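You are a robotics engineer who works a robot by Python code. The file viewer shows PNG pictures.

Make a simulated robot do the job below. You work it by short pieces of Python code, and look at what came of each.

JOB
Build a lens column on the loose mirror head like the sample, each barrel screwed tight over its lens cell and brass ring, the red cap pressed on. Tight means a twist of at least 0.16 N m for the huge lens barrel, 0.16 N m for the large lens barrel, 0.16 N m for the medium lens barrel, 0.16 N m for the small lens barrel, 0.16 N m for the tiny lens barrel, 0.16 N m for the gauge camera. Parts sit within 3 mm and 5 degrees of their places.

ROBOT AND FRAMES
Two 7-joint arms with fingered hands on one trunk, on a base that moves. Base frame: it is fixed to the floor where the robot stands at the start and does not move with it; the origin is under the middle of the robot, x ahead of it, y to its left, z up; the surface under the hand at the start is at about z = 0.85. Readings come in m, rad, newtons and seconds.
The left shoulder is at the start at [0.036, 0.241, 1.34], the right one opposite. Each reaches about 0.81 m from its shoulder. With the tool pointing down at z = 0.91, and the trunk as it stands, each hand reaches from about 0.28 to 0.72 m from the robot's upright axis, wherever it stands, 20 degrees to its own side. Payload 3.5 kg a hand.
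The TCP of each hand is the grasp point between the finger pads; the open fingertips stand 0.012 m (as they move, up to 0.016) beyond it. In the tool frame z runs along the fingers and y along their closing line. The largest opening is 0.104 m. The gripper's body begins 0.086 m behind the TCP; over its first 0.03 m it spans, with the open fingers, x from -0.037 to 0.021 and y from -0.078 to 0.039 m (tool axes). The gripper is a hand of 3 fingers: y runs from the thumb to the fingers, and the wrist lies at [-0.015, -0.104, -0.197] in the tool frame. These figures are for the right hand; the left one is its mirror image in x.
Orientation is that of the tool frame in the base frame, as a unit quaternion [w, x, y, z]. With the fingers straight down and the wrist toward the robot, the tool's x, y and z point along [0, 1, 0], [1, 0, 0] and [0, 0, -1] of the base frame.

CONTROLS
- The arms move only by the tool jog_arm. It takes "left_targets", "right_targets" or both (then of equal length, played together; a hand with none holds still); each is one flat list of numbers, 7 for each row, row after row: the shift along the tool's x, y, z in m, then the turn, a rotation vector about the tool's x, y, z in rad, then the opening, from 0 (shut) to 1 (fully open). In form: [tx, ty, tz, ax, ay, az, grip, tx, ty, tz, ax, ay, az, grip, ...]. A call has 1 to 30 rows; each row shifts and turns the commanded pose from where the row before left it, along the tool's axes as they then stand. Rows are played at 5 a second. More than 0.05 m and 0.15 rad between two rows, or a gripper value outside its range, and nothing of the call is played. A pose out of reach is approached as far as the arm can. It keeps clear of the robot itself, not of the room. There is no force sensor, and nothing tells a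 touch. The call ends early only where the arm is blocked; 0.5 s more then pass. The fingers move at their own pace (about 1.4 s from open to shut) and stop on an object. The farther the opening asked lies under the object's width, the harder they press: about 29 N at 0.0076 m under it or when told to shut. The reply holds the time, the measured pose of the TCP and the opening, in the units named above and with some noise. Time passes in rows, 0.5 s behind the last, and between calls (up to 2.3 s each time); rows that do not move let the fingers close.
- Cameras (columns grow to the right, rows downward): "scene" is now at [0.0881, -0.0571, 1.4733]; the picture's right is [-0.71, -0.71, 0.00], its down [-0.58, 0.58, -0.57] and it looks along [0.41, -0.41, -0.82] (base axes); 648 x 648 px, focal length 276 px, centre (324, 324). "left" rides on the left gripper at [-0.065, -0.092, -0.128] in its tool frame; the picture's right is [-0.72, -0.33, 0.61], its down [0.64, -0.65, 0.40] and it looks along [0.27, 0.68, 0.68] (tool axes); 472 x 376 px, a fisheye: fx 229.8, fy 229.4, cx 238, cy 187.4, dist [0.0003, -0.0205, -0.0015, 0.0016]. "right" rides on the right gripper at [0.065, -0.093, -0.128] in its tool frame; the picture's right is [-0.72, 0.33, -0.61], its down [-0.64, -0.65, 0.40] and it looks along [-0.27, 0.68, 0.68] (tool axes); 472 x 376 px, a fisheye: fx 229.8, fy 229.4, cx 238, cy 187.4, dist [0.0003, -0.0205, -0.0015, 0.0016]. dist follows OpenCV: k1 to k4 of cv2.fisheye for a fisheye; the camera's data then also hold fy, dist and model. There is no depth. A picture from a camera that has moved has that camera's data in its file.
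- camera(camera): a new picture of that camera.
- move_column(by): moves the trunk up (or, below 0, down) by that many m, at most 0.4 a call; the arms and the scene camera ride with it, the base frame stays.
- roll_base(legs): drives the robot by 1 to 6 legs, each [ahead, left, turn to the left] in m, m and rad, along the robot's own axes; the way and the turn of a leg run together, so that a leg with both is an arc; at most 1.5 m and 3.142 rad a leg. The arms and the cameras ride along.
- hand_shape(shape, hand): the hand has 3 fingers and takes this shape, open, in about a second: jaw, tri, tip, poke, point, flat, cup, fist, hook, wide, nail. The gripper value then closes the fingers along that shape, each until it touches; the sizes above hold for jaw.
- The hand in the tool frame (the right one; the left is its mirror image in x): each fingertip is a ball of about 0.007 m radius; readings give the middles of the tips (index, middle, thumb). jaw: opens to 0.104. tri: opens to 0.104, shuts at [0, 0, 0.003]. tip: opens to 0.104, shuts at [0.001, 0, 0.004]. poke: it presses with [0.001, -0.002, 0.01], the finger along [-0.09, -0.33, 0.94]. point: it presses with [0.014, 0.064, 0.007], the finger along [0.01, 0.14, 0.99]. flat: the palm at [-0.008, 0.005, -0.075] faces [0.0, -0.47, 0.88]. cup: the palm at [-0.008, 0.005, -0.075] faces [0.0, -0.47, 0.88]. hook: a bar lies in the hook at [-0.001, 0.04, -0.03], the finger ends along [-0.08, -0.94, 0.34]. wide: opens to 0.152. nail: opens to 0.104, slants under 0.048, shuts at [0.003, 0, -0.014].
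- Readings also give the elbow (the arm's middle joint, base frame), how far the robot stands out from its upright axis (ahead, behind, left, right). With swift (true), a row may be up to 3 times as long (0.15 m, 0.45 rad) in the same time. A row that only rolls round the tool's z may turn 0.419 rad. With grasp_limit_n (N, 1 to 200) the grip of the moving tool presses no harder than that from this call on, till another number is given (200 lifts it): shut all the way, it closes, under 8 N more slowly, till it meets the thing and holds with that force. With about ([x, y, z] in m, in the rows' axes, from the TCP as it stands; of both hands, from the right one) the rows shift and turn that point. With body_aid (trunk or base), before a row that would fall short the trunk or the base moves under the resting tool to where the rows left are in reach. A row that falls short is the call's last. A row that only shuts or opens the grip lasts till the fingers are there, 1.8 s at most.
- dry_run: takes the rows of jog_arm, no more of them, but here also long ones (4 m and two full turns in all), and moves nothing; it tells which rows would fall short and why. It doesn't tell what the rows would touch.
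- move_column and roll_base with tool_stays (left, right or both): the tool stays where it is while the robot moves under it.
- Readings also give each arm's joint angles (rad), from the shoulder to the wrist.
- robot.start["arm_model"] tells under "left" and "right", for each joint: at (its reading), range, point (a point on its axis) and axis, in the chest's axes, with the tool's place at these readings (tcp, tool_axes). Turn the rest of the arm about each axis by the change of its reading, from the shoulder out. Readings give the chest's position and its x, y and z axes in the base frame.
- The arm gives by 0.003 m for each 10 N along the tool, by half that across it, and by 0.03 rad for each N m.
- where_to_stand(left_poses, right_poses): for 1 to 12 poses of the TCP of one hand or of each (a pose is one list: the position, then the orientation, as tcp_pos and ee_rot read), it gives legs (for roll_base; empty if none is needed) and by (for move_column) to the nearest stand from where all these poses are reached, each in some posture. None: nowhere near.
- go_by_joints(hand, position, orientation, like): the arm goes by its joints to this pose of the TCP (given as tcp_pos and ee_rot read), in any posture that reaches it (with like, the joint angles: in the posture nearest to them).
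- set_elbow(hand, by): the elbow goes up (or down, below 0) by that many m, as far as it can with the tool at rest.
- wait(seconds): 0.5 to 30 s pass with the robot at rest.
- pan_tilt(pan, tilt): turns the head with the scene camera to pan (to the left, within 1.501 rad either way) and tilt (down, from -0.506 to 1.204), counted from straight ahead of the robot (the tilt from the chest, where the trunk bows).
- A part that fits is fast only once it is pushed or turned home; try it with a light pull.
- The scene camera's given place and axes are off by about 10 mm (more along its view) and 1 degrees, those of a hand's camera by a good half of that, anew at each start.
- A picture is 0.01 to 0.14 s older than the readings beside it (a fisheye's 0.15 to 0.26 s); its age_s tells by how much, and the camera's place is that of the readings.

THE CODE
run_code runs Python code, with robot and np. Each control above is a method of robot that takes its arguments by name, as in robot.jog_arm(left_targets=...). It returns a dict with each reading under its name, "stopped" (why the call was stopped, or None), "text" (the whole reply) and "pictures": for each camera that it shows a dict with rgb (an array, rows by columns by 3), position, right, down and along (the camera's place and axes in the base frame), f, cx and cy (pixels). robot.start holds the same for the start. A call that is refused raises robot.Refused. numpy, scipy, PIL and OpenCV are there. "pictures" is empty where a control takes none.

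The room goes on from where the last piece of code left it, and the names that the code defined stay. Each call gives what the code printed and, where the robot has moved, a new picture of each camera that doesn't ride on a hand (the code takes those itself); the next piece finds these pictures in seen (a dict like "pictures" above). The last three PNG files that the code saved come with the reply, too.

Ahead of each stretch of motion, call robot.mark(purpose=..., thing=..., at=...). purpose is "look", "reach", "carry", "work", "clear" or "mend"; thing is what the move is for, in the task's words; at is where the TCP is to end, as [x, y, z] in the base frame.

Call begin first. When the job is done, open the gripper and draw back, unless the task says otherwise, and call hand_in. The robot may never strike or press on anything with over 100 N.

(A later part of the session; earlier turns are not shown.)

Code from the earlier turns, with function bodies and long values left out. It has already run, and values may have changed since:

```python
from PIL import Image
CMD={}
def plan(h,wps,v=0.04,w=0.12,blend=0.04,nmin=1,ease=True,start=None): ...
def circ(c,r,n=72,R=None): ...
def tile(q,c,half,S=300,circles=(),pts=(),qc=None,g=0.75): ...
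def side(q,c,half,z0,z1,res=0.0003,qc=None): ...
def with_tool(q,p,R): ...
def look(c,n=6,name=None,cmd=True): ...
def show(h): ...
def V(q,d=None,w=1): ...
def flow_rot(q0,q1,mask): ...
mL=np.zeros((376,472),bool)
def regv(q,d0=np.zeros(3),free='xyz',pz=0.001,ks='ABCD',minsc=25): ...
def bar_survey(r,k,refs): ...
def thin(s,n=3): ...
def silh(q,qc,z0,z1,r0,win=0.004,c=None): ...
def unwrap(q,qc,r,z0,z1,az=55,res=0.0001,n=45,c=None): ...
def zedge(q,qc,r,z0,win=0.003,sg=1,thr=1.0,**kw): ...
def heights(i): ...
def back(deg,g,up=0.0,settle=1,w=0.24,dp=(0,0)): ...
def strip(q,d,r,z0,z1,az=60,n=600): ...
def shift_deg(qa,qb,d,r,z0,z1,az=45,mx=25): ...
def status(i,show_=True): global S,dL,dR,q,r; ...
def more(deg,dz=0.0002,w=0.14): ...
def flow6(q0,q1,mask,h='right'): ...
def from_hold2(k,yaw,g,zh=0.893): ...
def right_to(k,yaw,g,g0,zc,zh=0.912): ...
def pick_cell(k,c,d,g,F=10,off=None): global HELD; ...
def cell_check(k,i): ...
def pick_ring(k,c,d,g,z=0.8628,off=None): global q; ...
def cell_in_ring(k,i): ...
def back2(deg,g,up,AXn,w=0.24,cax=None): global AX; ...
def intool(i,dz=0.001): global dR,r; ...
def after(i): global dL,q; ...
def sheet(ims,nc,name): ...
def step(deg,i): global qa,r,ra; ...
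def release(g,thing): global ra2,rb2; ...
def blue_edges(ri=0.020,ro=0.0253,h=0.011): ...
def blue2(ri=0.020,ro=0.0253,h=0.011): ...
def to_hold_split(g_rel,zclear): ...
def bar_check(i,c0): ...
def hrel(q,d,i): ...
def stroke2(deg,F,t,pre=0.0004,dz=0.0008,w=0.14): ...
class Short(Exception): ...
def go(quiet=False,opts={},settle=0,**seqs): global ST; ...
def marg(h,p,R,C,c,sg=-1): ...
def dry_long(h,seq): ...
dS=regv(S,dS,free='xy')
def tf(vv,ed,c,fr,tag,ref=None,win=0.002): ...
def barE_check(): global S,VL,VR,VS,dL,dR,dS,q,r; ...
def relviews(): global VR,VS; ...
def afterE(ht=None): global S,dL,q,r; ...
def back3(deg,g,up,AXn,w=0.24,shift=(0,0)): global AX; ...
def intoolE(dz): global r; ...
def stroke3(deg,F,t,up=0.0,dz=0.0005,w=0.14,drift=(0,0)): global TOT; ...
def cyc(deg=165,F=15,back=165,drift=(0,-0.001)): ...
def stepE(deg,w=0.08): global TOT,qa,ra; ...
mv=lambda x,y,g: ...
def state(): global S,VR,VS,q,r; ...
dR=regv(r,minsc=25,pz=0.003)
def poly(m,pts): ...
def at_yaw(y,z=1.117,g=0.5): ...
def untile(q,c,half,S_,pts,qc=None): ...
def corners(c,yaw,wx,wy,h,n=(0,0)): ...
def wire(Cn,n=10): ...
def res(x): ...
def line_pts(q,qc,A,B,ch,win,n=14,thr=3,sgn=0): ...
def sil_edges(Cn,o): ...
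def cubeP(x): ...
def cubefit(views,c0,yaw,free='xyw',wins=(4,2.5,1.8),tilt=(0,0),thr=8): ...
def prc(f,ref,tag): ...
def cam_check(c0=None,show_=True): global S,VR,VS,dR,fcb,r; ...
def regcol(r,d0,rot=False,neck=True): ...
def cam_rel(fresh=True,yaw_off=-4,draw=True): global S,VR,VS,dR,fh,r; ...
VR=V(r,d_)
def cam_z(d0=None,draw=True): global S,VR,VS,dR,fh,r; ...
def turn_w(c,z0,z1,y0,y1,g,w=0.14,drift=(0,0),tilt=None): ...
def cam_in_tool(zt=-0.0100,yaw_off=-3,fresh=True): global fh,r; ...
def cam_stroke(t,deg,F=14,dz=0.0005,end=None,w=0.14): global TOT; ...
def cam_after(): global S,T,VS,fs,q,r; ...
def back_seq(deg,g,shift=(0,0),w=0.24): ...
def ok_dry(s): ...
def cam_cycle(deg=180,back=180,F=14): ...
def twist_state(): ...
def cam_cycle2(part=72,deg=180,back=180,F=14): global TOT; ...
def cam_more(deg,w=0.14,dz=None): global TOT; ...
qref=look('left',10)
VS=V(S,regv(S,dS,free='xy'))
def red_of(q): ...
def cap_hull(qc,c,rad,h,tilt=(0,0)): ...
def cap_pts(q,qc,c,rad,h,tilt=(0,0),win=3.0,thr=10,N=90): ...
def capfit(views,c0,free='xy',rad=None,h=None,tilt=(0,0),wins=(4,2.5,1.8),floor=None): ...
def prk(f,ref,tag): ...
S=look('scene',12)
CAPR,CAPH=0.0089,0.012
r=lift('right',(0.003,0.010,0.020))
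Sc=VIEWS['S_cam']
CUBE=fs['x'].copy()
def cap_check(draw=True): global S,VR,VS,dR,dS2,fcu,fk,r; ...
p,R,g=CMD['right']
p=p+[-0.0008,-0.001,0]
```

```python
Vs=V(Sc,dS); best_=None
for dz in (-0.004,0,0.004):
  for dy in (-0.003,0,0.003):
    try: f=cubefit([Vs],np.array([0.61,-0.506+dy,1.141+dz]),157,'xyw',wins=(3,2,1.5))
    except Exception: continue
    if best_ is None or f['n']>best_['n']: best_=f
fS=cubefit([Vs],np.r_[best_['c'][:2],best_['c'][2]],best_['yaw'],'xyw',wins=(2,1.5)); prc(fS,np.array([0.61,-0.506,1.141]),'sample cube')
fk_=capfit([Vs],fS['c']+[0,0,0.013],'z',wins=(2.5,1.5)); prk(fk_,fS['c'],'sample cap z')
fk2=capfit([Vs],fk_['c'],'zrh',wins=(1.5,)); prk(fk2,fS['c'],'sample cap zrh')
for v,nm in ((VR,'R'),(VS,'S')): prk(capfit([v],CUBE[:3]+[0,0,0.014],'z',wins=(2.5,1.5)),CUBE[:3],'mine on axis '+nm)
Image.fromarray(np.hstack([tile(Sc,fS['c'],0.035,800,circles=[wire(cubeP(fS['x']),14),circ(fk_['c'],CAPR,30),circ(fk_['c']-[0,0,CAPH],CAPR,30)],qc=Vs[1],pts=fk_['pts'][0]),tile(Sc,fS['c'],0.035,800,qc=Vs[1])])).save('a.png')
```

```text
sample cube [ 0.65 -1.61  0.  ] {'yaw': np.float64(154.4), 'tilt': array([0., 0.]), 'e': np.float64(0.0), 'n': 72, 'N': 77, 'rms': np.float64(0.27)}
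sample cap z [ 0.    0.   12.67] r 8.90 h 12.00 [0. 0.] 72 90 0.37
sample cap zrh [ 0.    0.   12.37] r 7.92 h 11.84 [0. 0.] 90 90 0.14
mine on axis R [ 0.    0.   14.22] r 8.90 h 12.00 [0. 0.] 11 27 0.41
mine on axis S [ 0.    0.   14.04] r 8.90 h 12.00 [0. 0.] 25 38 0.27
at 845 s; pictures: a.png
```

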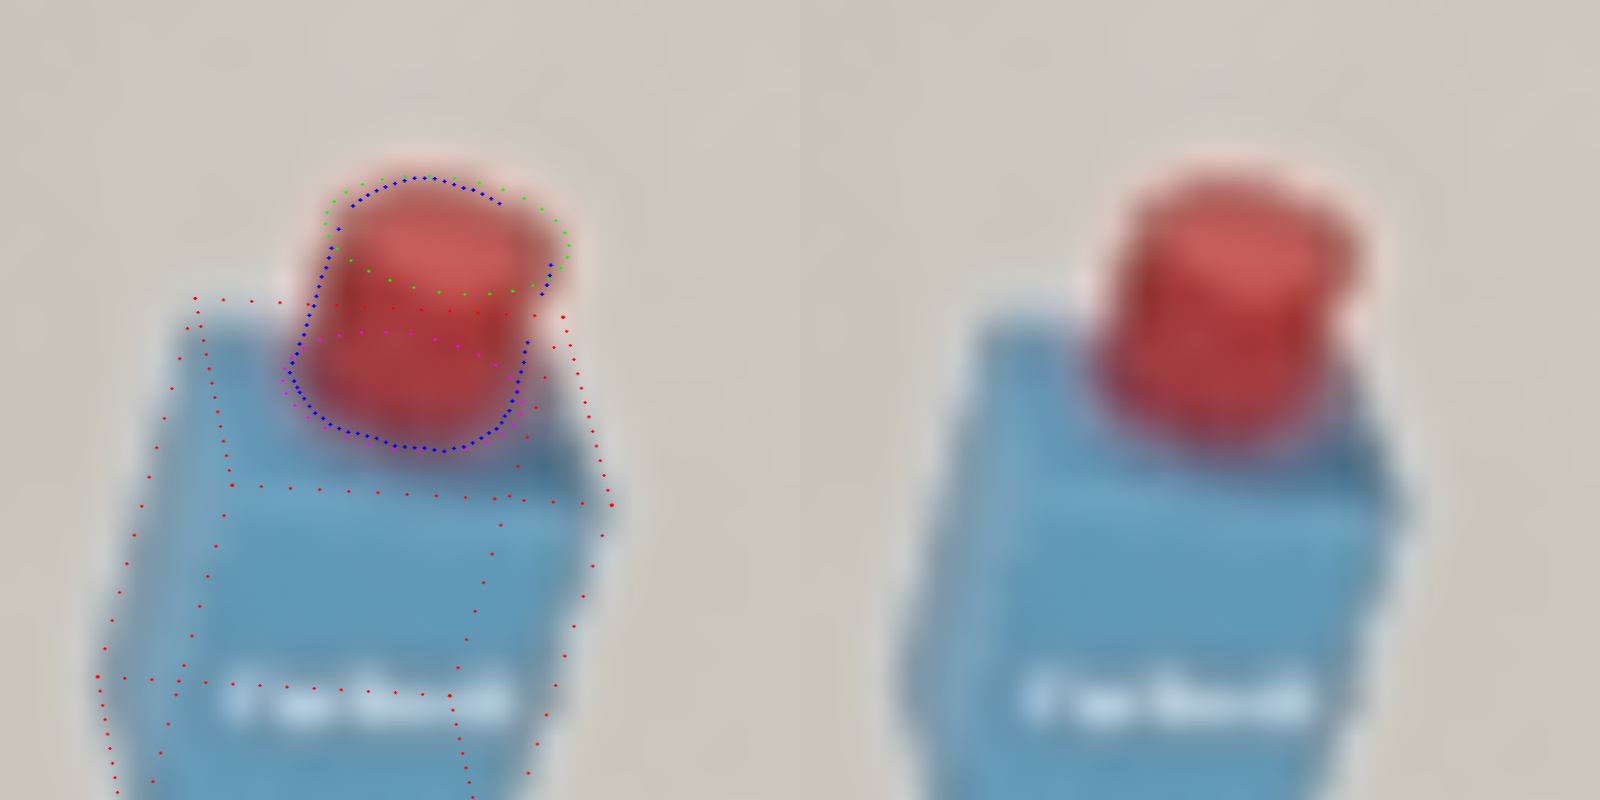

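```python
p,R,g=CMD['right']; p=p+[-0.0003,0,0]
go(right=[(p-[0,0,z],R,g) for z in (0.0015,0.003,0.0045,0.0055)],settle=2); cap_check()
for v,nm in ((VR,'R'),(VS,'S')): prk(capfit([v],CUBE[:3]+[0,0,0.013],'z',wins=(2.5,1.5)),CUBE[:3],'mine on axis '+nm)
```

```text
right t 846.6 cmd [ 0.3213 -0.2236  1.1375] read-cmd [-0.5 -1.1  4.6] cam-cmd [-0.5 -1.   5. ] rot [ 0.4  -0.44 -0.27] yaw 67.7 w 0.0076
   tips [[0.0063, 0.0085, 0.0041], [-0.0111, 0.0102, 0.0043], [0.0, -0.014, 0.0027]] q [1.97, 0.483, -1.684, 2.159, 1.909, -0.794, -0.131] elb [0.1422, -0.5612, 1.3651]
right reg [ 1.51 -0.17 -1.91] 0.14 {'A': (0, 3), 'B': (24, 81), 'C': (24, 107), 'D': (24, 50)}
scene reg [ 0.62 -0.13  0.  ] 0.12 {'A': (24, 42), 'B': (5, 13), 'C': (24, 56), 'D': (24, 48)}
cube in R [ 0.95  1.17 -3.71] {'yaw': np.float64(62.6), 'tilt': array([0., 0.]), 'e': np.float64(0.0), 'n': 55, 'N': 56, 'rms': np.float64(0.2)}
cube in S [-0.01 -0.12  0.  ] {'yaw': np.float64(62.6), 'tilt': array([0., 0.]), 'e': np.float64(0.0), 'n': 40, 'N': 53, 'rms': np.float64(0.34)}
cap R [ 2.97  1.07 10.59] r 8.90 h 12.00 [0. 0.] 26 29 0.28
cap S [ 1.27 -0.67 10.59] r 8.90 h 12.00 [0. 0.] 35 47 0.19
cap RS [ 0.87 -0.34 11.68] r 8.90 h 12.00 [0. 0.] 46 74 0.24
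  in tool [-5.5 -1.2 -0.1]
cap tilt [ 0.42 -0.88 12.29] r 8.90 h 12.00 [ -3.7 -11.5] 60 73 0.26
  mouth [1.18 1.52 0.29]
mine on axis R [ 0.    0.   13.45] r 8.90 h 12.00 [0. 0.] 19 29 0.23
mine on axis S [ 0.    0.   12.78] r 8.90 h 12.00 [0. 0.] 35 45 0.2
at 847 s; pictures: scene, a.png
```

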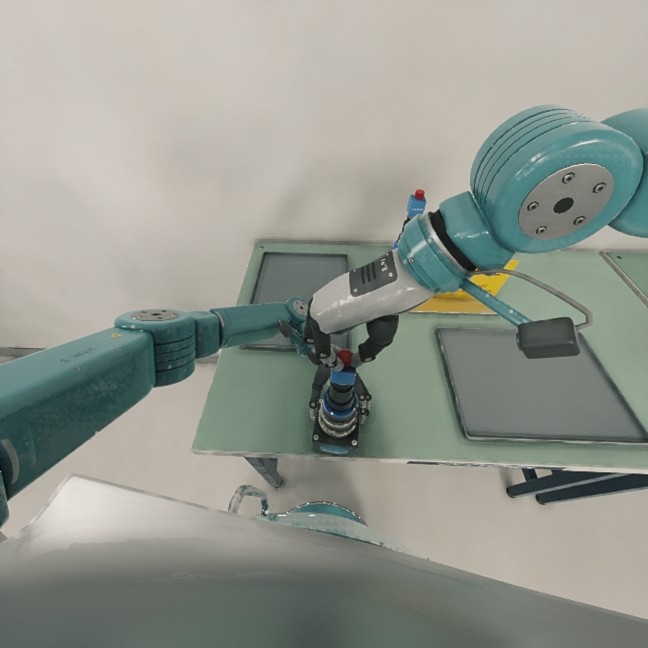

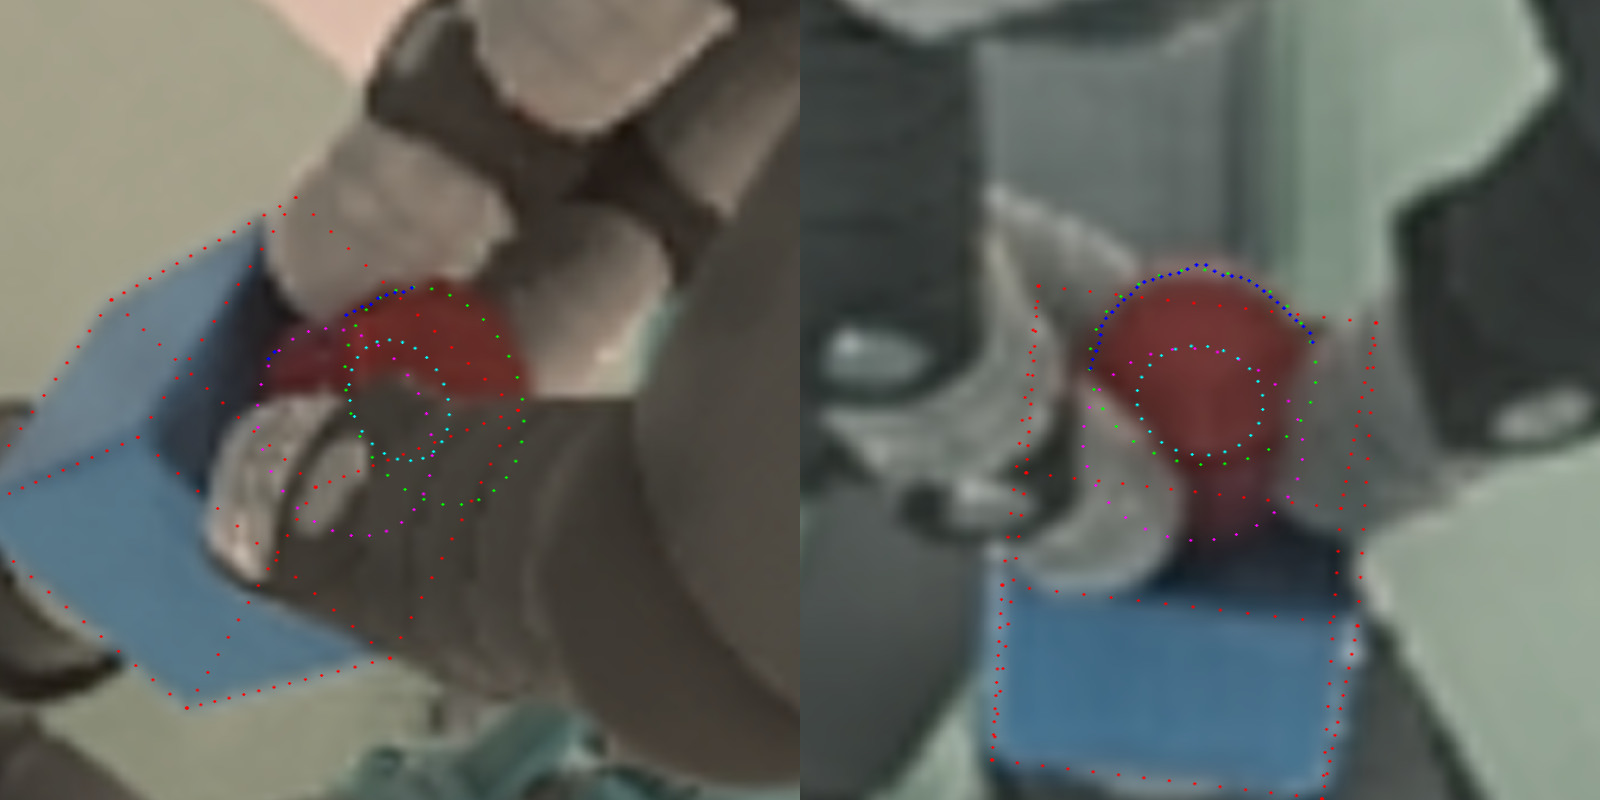

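```python
p,R,g=CMD['right']
go(right=[(np.r_[p[:2],z],R,g) for z in (1.140,1.1425,1.1443,1.1458)],settle=3,opts=dict(grasp_limit_n=10)); cap_check()
for v,nm in ((VR,'R'),(VS,'S')): prk(capfit([v],CUBE[:3]+[0,0,0.013],'z',wins=(2.5,1.5)),CUBE[:3],'mine on axis '+nm)
```

```text
right t 848.1 cmd [ 0.3213 -0.2236  1.1458] read-cmd [-1.1 -0.7 -1.1] cam-cmd [-0.2 -3.3 -2.2] rot [ 0.21 -0.23 -0.25] yaw 67.8 w 0.0087
   tips [[0.0063, 0.0085, 0.0041], [-0.0122, 0.0094, 0.004], [0.0, -0.014, 0.0027]] q [1.974, 0.483, -1.677, 2.155, 1.918, -0.805, -0.131] elb [0.1408, -0.5591, 1.3674]
right reg [2.98 0.54 2.23] 0.15 {'A': (0, 1), 'B': (24, 69), 'C': (24, 71), 'D': (24, 49)}
scene reg [ 0.65 -0.05  0.  ] 0.12 {'A': (24, 36), 'B': (5, 10), 'C': (24, 49), 'D': (24, 55)}
cube in R [ 0.13  0.6  -1.59] {'yaw': np.float64(62.6), 'tilt': array([0., 0.]), 'e': np.float64(0.0), 'n': 57, 'N': 57, 'rms': np.float64(0.19)}
cube in S [0.1  0.09 0.  ] {'yaw': np.float64(62.6), 'tilt': array([0., 0.]), 'e': np.float64(0.0), 'n': 35, 'N': 52, 'rms': np.float64(0.33)}
cap R [ 0.81  0.23 12.61] r 8.90 h 12.00 [0. 0.] 17 20 0.3
cap S [ 0.12 -0.44 12.61] r 8.90 h 12.00 [0. 0.] 38 62 0.15
cap RS [-0.16 -0.18 13.33] r 8.90 h 12.00 [0. 0.] 52 82 0.22
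  in tool [-5.  -1.   0.3]
cap tilt [ 0.61 -0.87 13.23] r 8.90 h 12.00 [ 6.5 -8.2] 58 84 0.23
  mouth [-0.75  0.85  1.23]
mine on axis R [ 0.    0.   13.23] r 8.90 h 12.00 [0. 0.] 17 19 0.38
mine on axis S [ 0.    0.   13.06] r 8.90 h 12.00 [0. 0.] 40 63 0.25
at 848 s; pictures: scene, a.png
```

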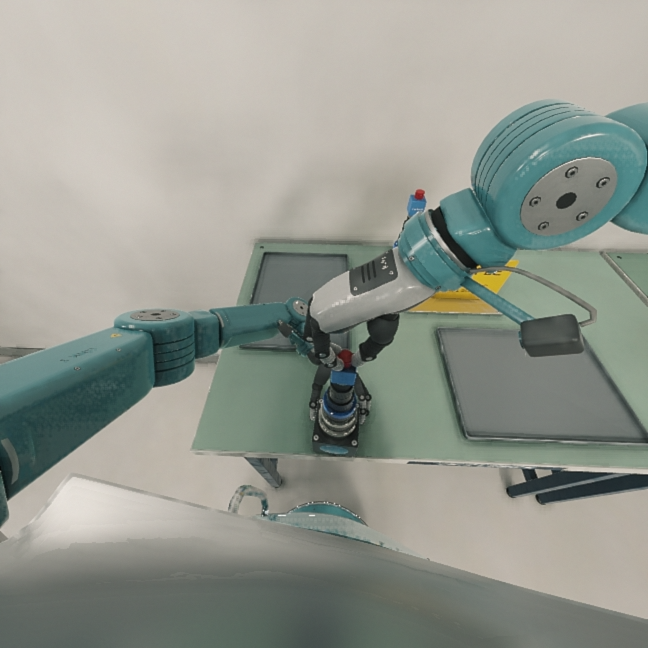

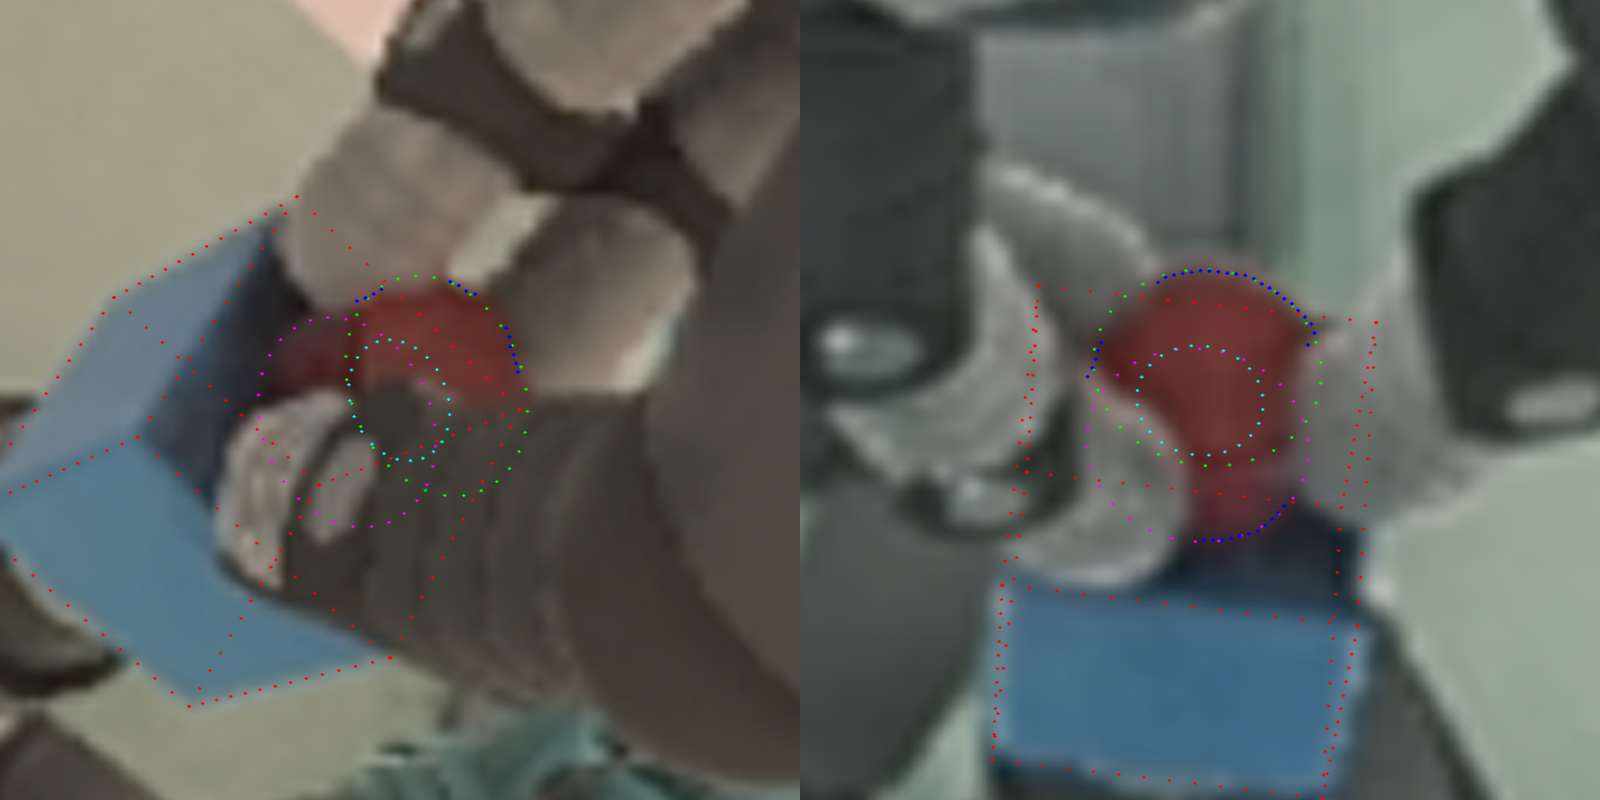

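```python
p,R,g=CMD['right']
go(right=[(np.r_[p[:2],z],R,g) for z in (1.147,1.148)],settle=3); cap_check()
for v,nm in ((VR,'R'),(VS,'S')): prk(capfit([v],CUBE[:3]+[0,0,0.013],'z',wins=(2.5,1.5)),CUBE[:3],'mine on axis '+nm)
```

```text
right t 849.2 cmd [ 0.3213 -0.2236  1.148 ] read-cmd [-0.5 -0.8 -2. ] cam-cmd [-0.4 -0.6 -3.4] rot [ 0.27 -0.1  -0.21] yaw 67.8 w 0.0087
   tips [[0.0063, 0.0085, 0.0041], [-0.0122, 0.0094, 0.004], [0.0, -0.014, 0.0027]] q [1.972, 0.482, -1.674, 2.154, 1.922, -0.808, -0.134] elb [0.1408, -0.5591, 1.3674]
right reg [2.36 0.98 3.35] 0.2 {'A': (0, 1), 'B': (24, 66), 'C': (24, 81), 'D': (24, 48)}
scene reg [ 0.65 -0.05  0.  ] 0.13 {'A': (24, 38), 'B': (12, 10), 'C': (24, 48), 'D': (24, 58)}
cube in R [ 0.46  0.19 -1.02] {'yaw': np.float64(62.6), 'tilt': array([0., 0.]), 'e': np.float64(0.0), 'n': 58, 'N': 58, 'rms': np.float64(0.19)}
cube in S [0.42 0.06 0.  ] {'yaw': np.float64(62.6), 'tilt': array([0., 0.]), 'e': np.float64(0.0), 'n': 31, 'N': 51, 'rms': np.float64(0.24)}
cap R [ 1.000e-02 -5.300e-01  1.312e+01] r 8.90 h 12.00 [0. 0.] 12 26 0.25
cap S [ 0.24  0.   13.12] r 8.90 h 12.00 [0. 0.] 30 60 0.2
cap RS [ 0.51 -0.21 12.54] r 8.90 h 12.00 [0. 0.] 42 86 0.2
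  in tool [-5.3 -0.9  1.6]
cap tilt [ 1.46 -0.83 12.5 ] r 8.90 h 12.00 [ 7.6 -9.4] 61 83 0.29
  mouth [-0.14  1.13  0.5 ]
mine on axis R [ 0.    0.   12.29] r 8.90 h 12.00 [0. 0.] 15 26 0.33
mine on axis S [ 0.    0.   13.43] r 8.90 h 12.00 [0. 0.] 31 58 0.22
at 849 s; pictures: scene, a.png
```

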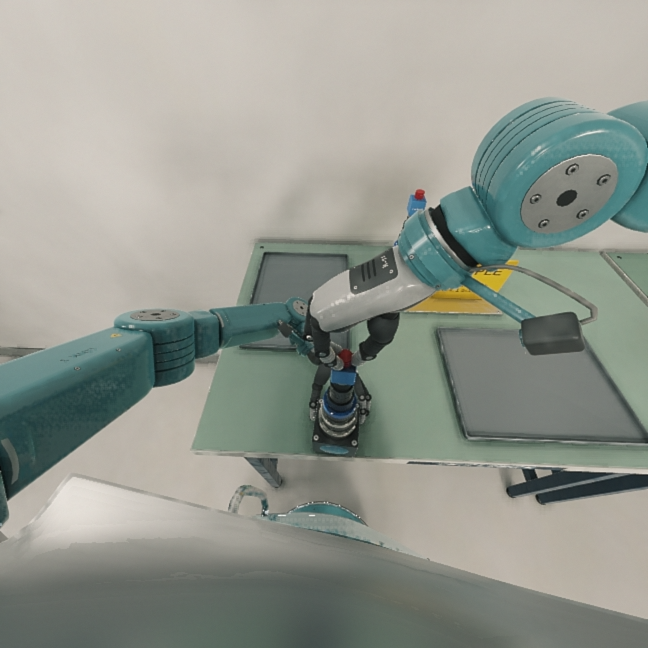

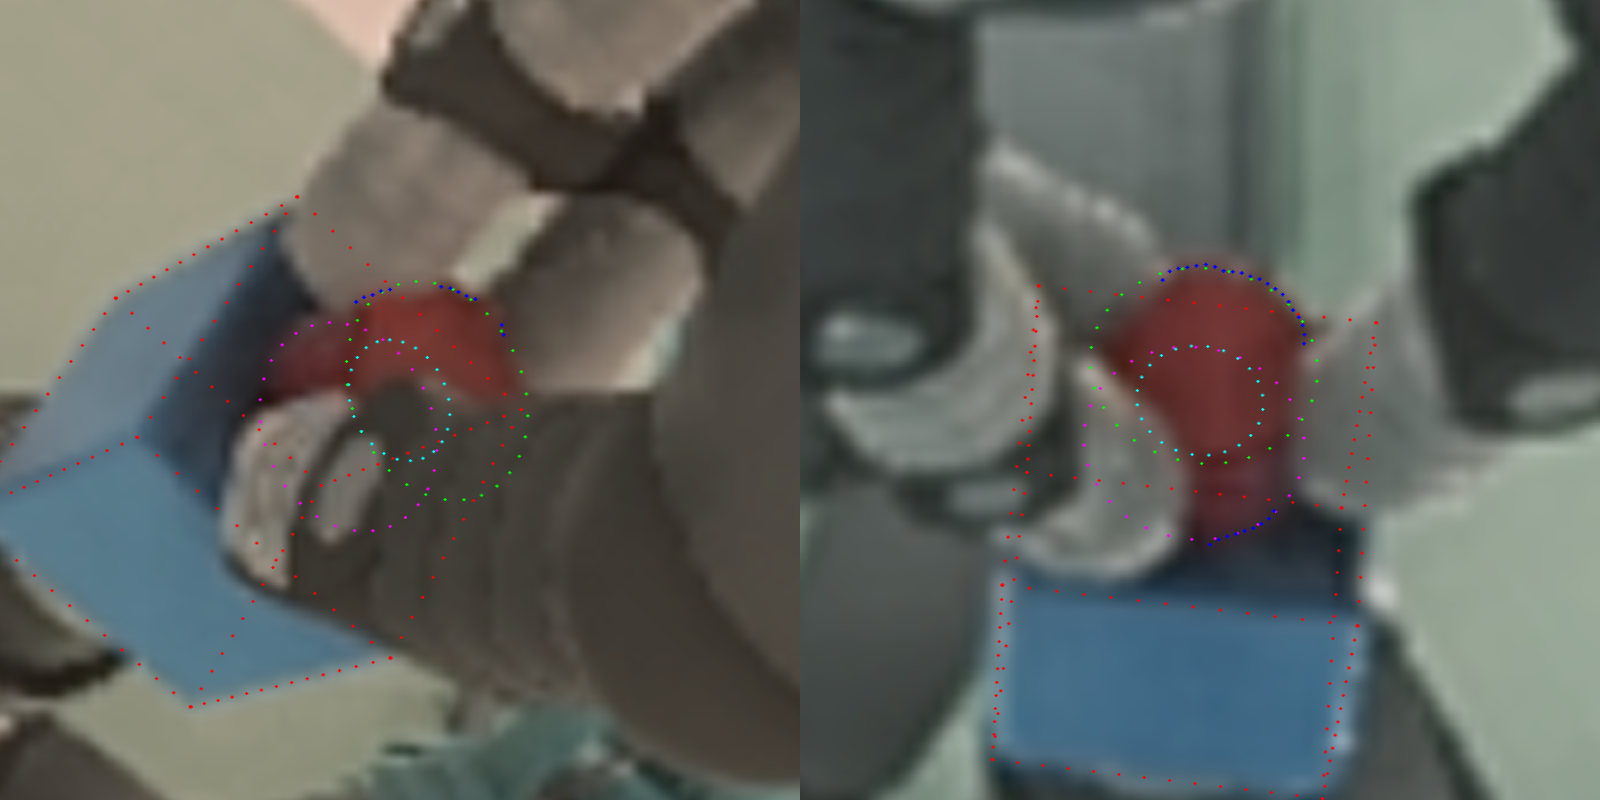

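```python
p,R,g=CMD['right']
robot.mark(purpose="clear",thing="red cap",at=[float(p[0]),float(p[1]),1.162])
go(right=[(p,R,0.36)]+plan('right',[(p+[0.001,0,0.015],R,0.36)],v=0.008,start=[p,R,0.36]),settle=3)
r=look('right',16); S=look('scene',16); p,R,g=CMD['right']; r=with_tool(r,p,r['rep'][1]); dS2=regv(S,dS,free='xy'); dR=regv(r,dR,minsc=25,pz=0.002)
f_=cubefit([V(r,dR)],CUBE[:3],CUBE[3],'xyz',wins=(3,2,1.5)); prc(f_,CUBE[:3],'cube in R'); VR=V(r,dR+f_['c']-CUBE[:3])
f_=cubefit([V(S,dS2)],CUBE[:3],CUBE[3],'xy',wins=(2,1.5)); prc(f_,CUBE[:3],'cube in S'); VS=V(S,dS2+f_['c']-CUBE[:3])
for v,nm in ((VR,'R'),(VS,'S')):
    fz=capfit([v],CUBE[:3]+[0,0,0.013],'z',wins=(2.5,1.5)); prk(fz,CUBE[:3],'on axis '+nm); prk(capfit([v],fz['c'],'zrh',wins=(1.5,)),CUBE[:3],'   zrh'); prk(capfit([v],CUBE[:3]+[0,0,0.012],'xy',wins=(2.5,1.5)),CUBE[:3],'   xy at 12')
c1=CUBE[:3]+[0,0,0.012]
sheet([tile(v[0],CUBE[:3]+[0,0,.004],0.025,800,circles=[wire(cubeP(CUBE),14),circ(c1,CAPR,30),circ(c1-[0,0,CAPH],CAPR,30)],qc=v[1]) for v in (VR,VS)],2,'a.png')
```

```text
right t 852.0 cmd [ 0.3223 -0.2235  1.163 ] read-cmd [-2.2 -2.3 -1.7] cam-cmd [-0.5 -1.9 -1.3] rot [ 0.26 -0.16 -0.29] yaw 67.7 w 0.0363
   tips [[0.0062, 0.0259, 0.0035], [-0.011, 0.0249, 0.0037], [-0.0009, -0.0276, 0.0031]] q [1.99, 0.485, -1.635, 2.136, 1.967, -0.845, -0.145] elb [0.1359, -0.5587, 1.3694]
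scene reg [0.62 0.01 0.  ] 0.13 {'A': (24, 37), 'B': (6, 10), 'C': (24, 51), 'D': (24, 55)}
right reg [2.39 0.93 2.47] 0.15 {'A': (4, 5), 'B': (24, 63), 'C': (24, 97), 'D': (24, 51)}
cube in R [ 0.56  1.02 -2.36] {'yaw': np.float64(62.6), 'tilt': array([0., 0.]), 'e': np.float64(0.0), 'n': 53, 'N': 62, 'rms': np.float64(0.19)}
cube in S [0.41 0.31 0.  ] {'yaw': np.float64(62.6), 'tilt': array([0., 0.]), 'e': np.float64(0.0), 'n': 48, 'N': 82, 'rms': np.float64(0.27)}
on axis R [ 0.  0. 15.] r 8.90 h 12.00 [0. 0.] 69 90 0.32
   zrh [ 0.    0.   15.17] r 8.63 h 12.47 [0. 0.] 73 90 0.31
   xy at 12 [ 2.07  0.81 12.  ] r 8.90 h 12.00 [0. 0.] 84 90 0.3
on axis S [ 0.    0.   15.11] r 8.90 h 12.00 [0. 0.] 59 90 0.36
   zrh [ 0.    0.   15.98] r 8.19 h 14.08 [0. 0.] 62 90 0.21
   xy at 12 [ 1.15 -1.62 12.  ] r 8.90 h 12.00 [0. 0.] 87 90 0.21
at 852 s; pictures: scene, a.png
```

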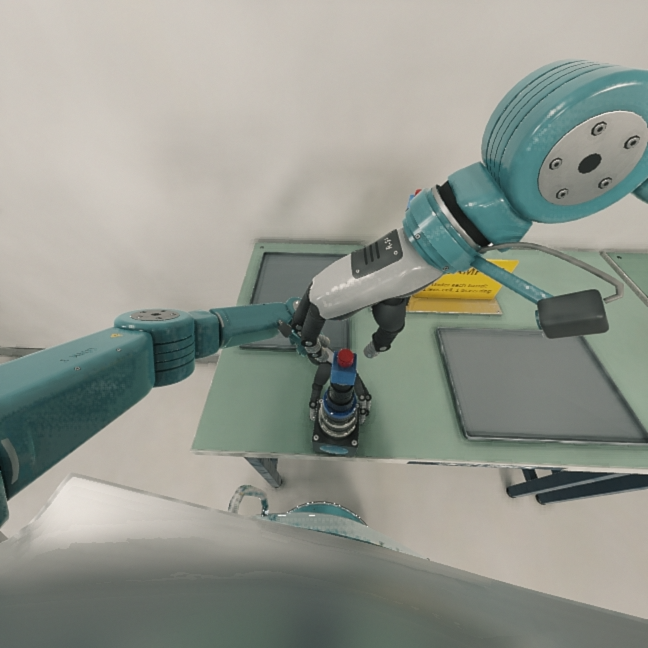

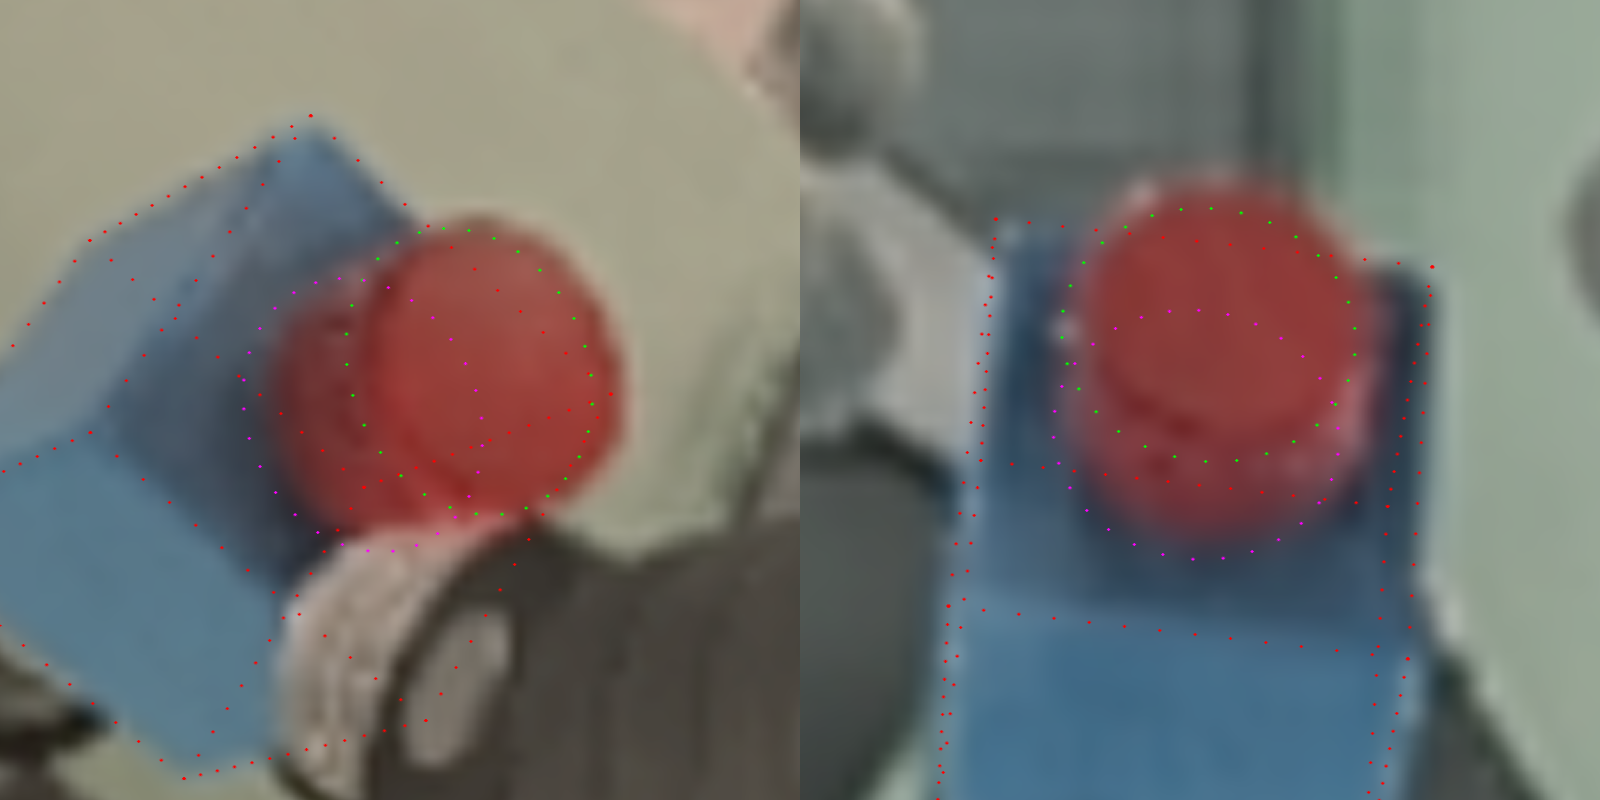

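```python
p,R,g=CMD['right']; e=p+R@np.array([-0.0047,0.0014,0]); e[2]=1.170
robot.mark(purpose="work",thing="red cap",at=[float(e[0]),float(e[1]),1.146])
go(right=plan('right',[(e,R,g)],v=0.006),quiet=True)
ST=robot.hand_shape(shape='poke',hand='right'); CMD['right'][2]=1.0; print(ST['text']); show('right')
def clear_views():
    global r,S,VR,VS,dR,dS2
    r=look('right',12); S=look('scene',12); p,R,g=CMD['right']; r=with_tool(r,p,r['rep'][1]); dS2=regv(S,dS,free='xy'); dR=regv(r,dR,minsc=25,pz=0.002)
    f_=cubefit([V(r,dR)],CUBE[:3],CUBE[3],'xyz',wins=(3,2,1.5)); prc(f_,CUBE[:3],'cube in R'); dR2=dR+f_['c']-CUBE[:3]; VR=V(r,dR2); VS=V(S,dS2)
    print('cap axis in tool',np.round(r['rep'][1].T@(CUBE[:3]+[0,0,.012]+dR2-p)*1e3,1))
    for v,nm in ((VR,'R'),(VS,'S')):
        try: prk(capfit([v],CUBE[:3]+[0,0,0.0135],'z',wins=(2.5,1.5)),CUBE[:3],'on axis '+nm)
        except Exception as ex: print(nm,'no fit')
    c1=CUBE[:3]+[0,0,0.012]; tips=[p-dR2+R@np.array(t_) for t_ in ST['right_fingertips']]
    sheet([tile(v[0],CUBE[:3]+[0,0,.012],0.035,800,circles=[wire(cubeP(CUBE),14),circ(c1,CAPR,30),circ(c1-[0,0,CAPH],CAPR,30),np.array(tips)],qc=v[1]) for v in (VR,VS)],2,'a.png')
clear_views()
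```

```text
t: 854.5
left_tcp_pos: [0.3425, -0.2364, 0.8888]
left_ee_rot: [-0.115, 0.811, -0.174, -0.546]
left_width: 0.0842
left_shape: jaw
left_fingertips: [[-0.0055, 0.045, 0.0043], [0.011, 0.0455, 0.0059], [0.0001, -0.0437, 0.0039]]
left_joint angles: [0.993, 0.236, -1.546, 0.806, 2.431, -1.491, -0.763]
left_elbow: [0.4529, -0.0038, 1.0963]
right_tcp_pos: [0.3259, -0.2238, 1.1693]
right_ee_rot: [0.0, 0.193, 0.981, 0.003]
right_width: 0.0002
right_shape: poke
right_fingertips: [[0.0017, 0.0067, 0.0048], [-0.0101, -0.0028, -0.0428], [0.0105, 0.001, -0.0381]]
right_joint angles: [1.993, 0.478, -1.618, 2.11, 1.99, -0.866, -0.161]
right_elbow: [0.1394, -0.5615, 1.3729]
trunk travel left (down, up): [-0.375, 0.379]
robot x, y, heading: [0.0566, -0.0915, -0.554]
stands out: [0.543, 0.24, 0.347, 0.411]
chest position: [0.083, -0.1083, 1.2803]
chest axes: [[0.8482, -0.5243, -0.0756], [0.5258, 0.8506, 0.0], [0.0643, -0.0397, 0.9971]]
head pan, tilt: [0.199, 0.902]
right t 854.5 cmd [ 0.3271 -0.224   1.17  ] read-cmd [-1.2  0.2 -0.7] cam-cmd [-0.6 -2.6 -1.8] rot [ 0.2  -0.14 -0.33] yaw 67.7 w 0.0002
   tips [[0.0017, 0.0067, 0.0048], [-0.0101, -0.0028, -0.0428], [0.0105, 0.001, -0.0381]] q [1.993, 0.478, -1.618, 2.11, 1.99, -0.866, -0.161] elb [0.1394, -0.5615, 1.3729]
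scene reg [0.63 0.   0.  ] 0.13 {'A': (24, 36), 'B': (6, 10), 'C': (24, 53), 'D': (24, 56)}
right reg [2.62 0.81 1.94] 0.17 {'A': (2, 2), 'B': (24, 61), 'C': (24, 66), 'D': (24, 53)}
cube in R [ 0.34  0.77 -1.48] {'yaw': np.float64(62.6), 'tilt': array([0., 0.]), 'e': np.float64(0.0), 'n': 68, 'N': 77, 'rms': np.float64(0.18)}
cap axis in tool [ 0.8 -2.4 26. ]
on axis R [ 0.    0.   14.67] r 8.90 h 12.00 [0. 0.] 75 90 0.35
on axis S [ 0.    0.   15.38] r 8.90 h 12.00 [0. 0.] 73 90 0.29
at 855 s; pictures: scene, a.png
```

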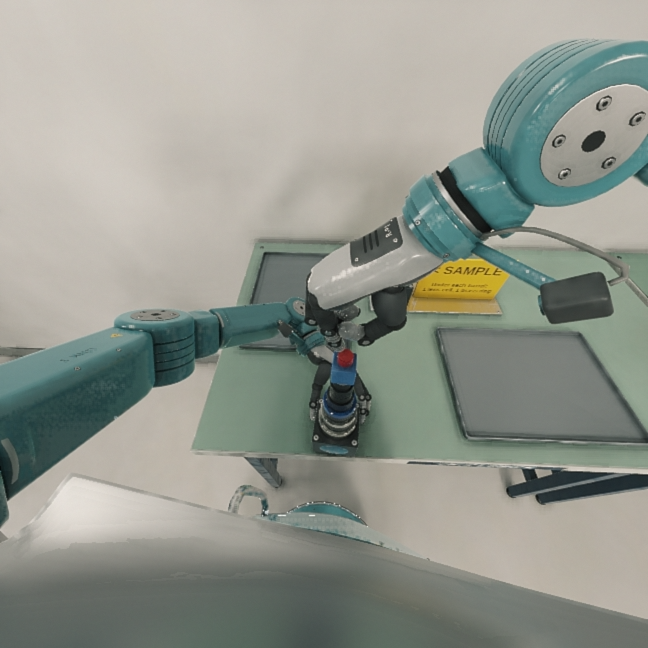

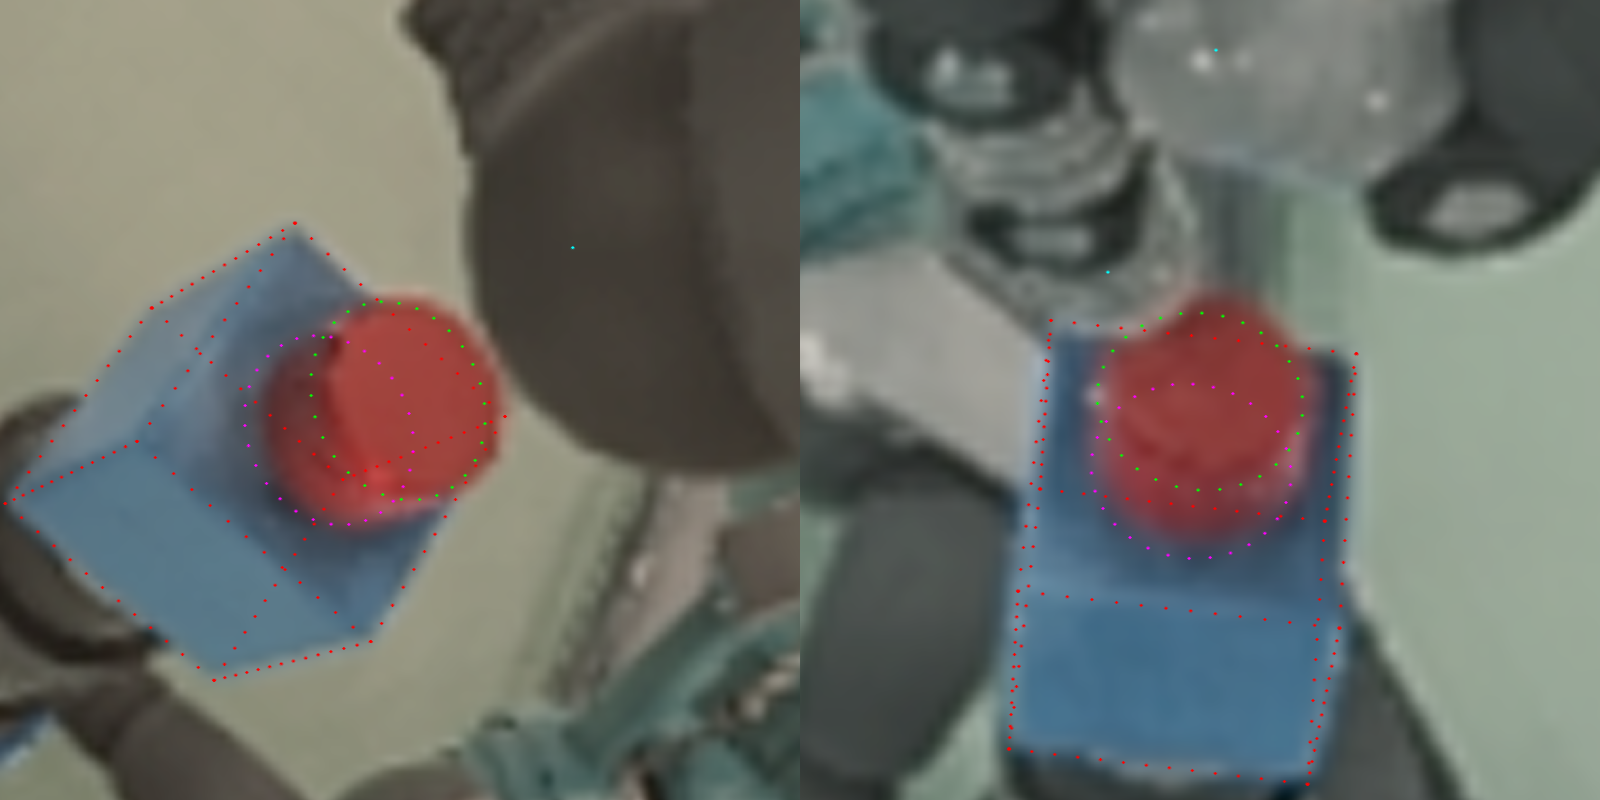

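```python
p,R,g=CMD['right']; e=p+R@np.array([-0.0009,-0.008,0]); ZP=p[2]-0.0112
s=[(p+0.5*(e-p)-[0,0,0.002],R,g),(e-[0,0,0.006],R,g),(e-[0,0,0.009],R,g)]+[(np.r_[e[:2],ZP-z],R,g) for z in (0.0,0.002,0.004,0.006,0.008,0.0095)]
go(right=s,settle=3,opts=dict(grasp_limit_n=200)); clear_views(); print(flow_rot(qref,look('left',8),mL))
```

```text
right t 857.4 cmd [ 0.325  -0.2317  1.1493] read-cmd [-0.8  0.5  4.5] cam-cmd [-1.2  0.6  3.6] rot [ 0.54 -0.27 -0.34] yaw 67.7 w 0.0002
   tips [[0.0022, -0.0012, 0.0022], [-0.0093, -0.0028, -0.0471], [0.0065, -0.0049, -0.042]] q [1.979, 0.501, -1.66, 2.131, 1.965, -0.829, -0.178] elb [0.1369, -0.5634, 1.3639]
scene reg [ 0.53 -0.06  0.  ] 0.15 {'A': (22, 36), 'B': (1, 7), 'C': (24, 48), 'D': (24, 54)}
right reg [ 1.69 -0.88 -1.63] 0.17 {'A': (0, 3), 'B': (24, 60), 'C': (24, 56), 'D': (24, 49)}
cube in R [ 1.03  0.74 -3.97] {'yaw': np.float64(62.6), 'tilt': array([0., 0.]), 'e': np.float64(0.0), 'n': 67, 'N': 68, 'rms': np.float64(0.22)}
cap axis in tool [ 1.3  3.9 11.4]
on axis R [ 0.    0.   13.73] r 8.90 h 12.00 [0. 0.] 55 60 0.28
on axis S [ 0.    0.   14.59] r 8.90 h 12.00 [0. 0.] 55 59 0.31
(array([-0.126,  0.005, -0.192]), 32, 39)
at 857 s; pictures: scene, a.png
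```

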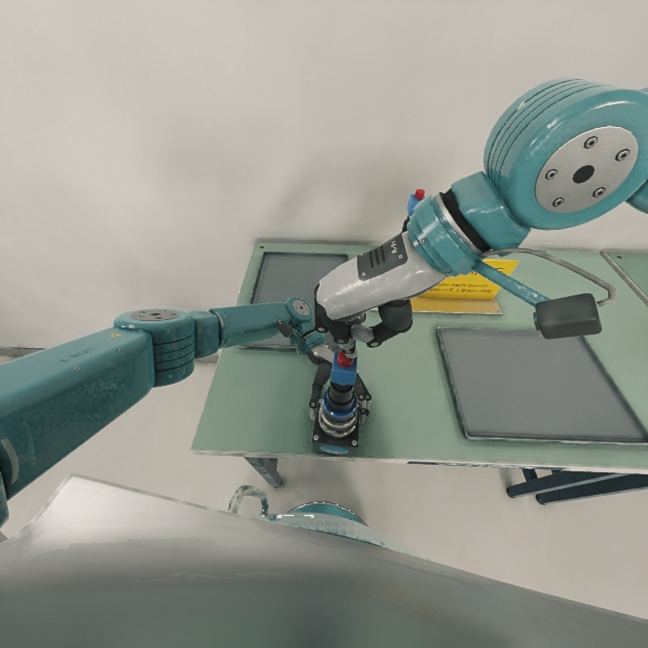

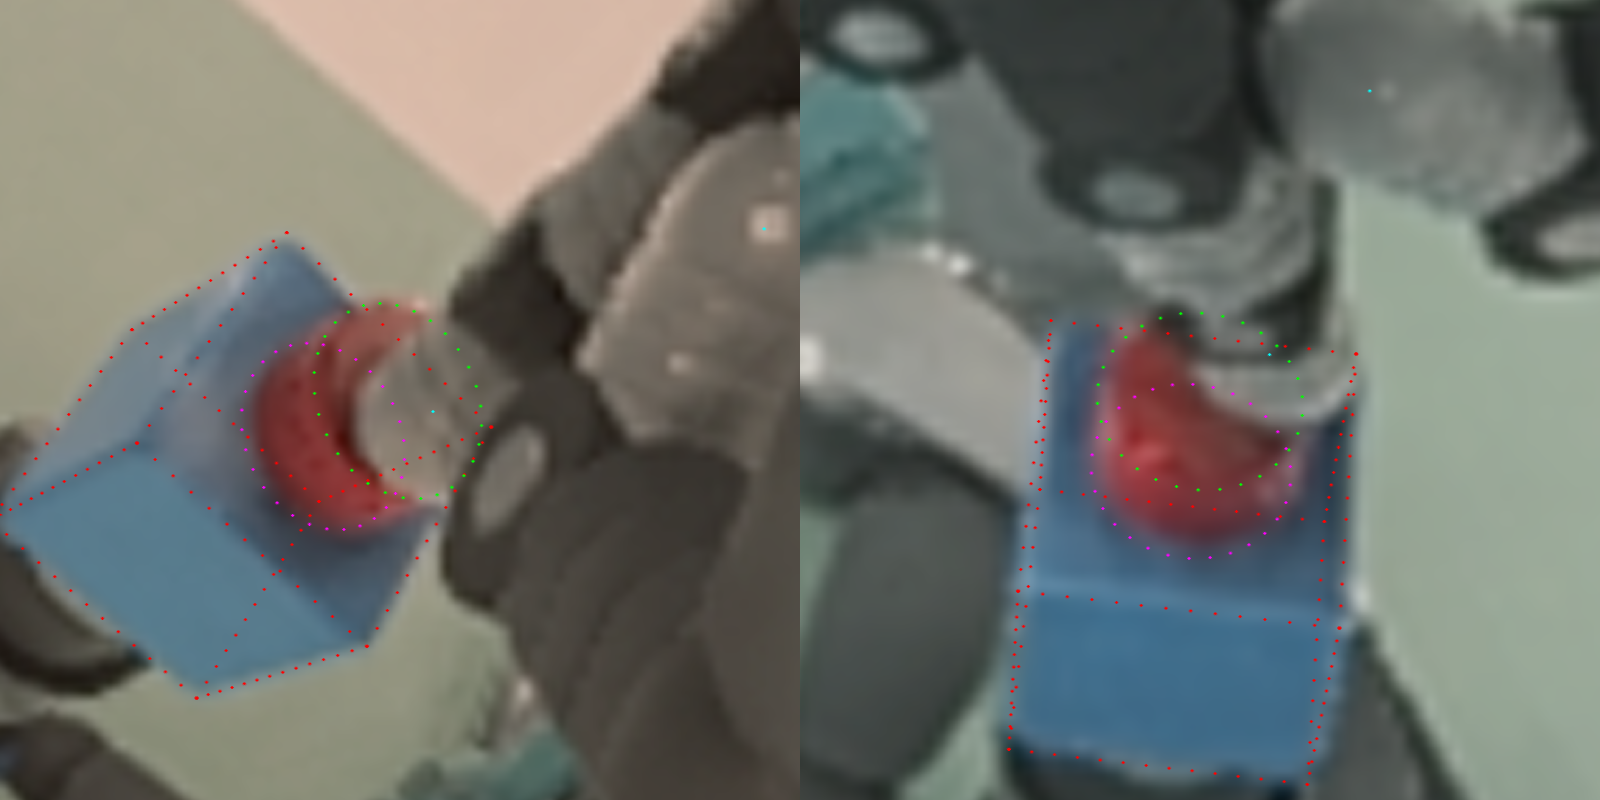

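```python
p,R,g=CMD['right']; e=p+R@np.array([-0.0006,0.0043,0])
s=[(p+[0,0,0.004],R,g),(p+[0,0,0.0085],R,g),(np.r_[e[:2],p[2]+0.0095],R,g),(np.r_[e[:2],p[2]+0.008],R,g)]+[(np.r_[e[:2],p[2]+z],R,g) for z in (0.0055,0.003,0.0005,-0.002,-0.004,-0.0055)]
go(right=s,settle=3); clear_views(); print(flow_rot(qref,look('left',8),mL))
```

```text
right t 860.5 cmd [ 0.3271 -0.228   1.1438] read-cmd [0.2 1.  9.9] cam-cmd [ 0.5  0.4 10.6] rot [ 0.73 -0.48 -0.34] yaw 67.7 w 0.0002
   tips [[0.0036, -0.0017, 0.0018], [-0.0093, -0.0028, -0.0471], [0.0057, -0.0027, -0.0407]] q [1.97, 0.485, -1.653, 2.122, 1.953, -0.826, -0.166] elb [0.1432, -0.5622, 1.3643]
scene reg [ 0.62 -0.12  0.  ] 0.18 {'A': (24, 47), 'B': (0, 9), 'C': (24, 46), 'D': (24, 47)}
right reg [ 0.12 -2.22 -4.85] 0.27 {'A': (5, 3), 'B': (24, 53), 'C': (24, 78), 'D': (24, 56)}
cube in R [ 0.9   1.01 -5.71] {'yaw': np.float64(62.6), 'tilt': array([0., 0.]), 'e': np.float64(0.0), 'n': 69, 'N': 69, 'rms': np.float64(0.22)}
cap axis in tool [ 3.1 -2.1 10.8]
on axis R [ 0.    0.   13.75] r 8.90 h 12.00 [0. 0.] 59 62 0.29
on axis S [ 0.    0.   13.93] r 8.90 h 12.00 [0. 0.] 40 60 0.29
(array([-0.118, -0.094, -0.174]), 28, 39)
at 860 s; pictures: scene, a.png
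```

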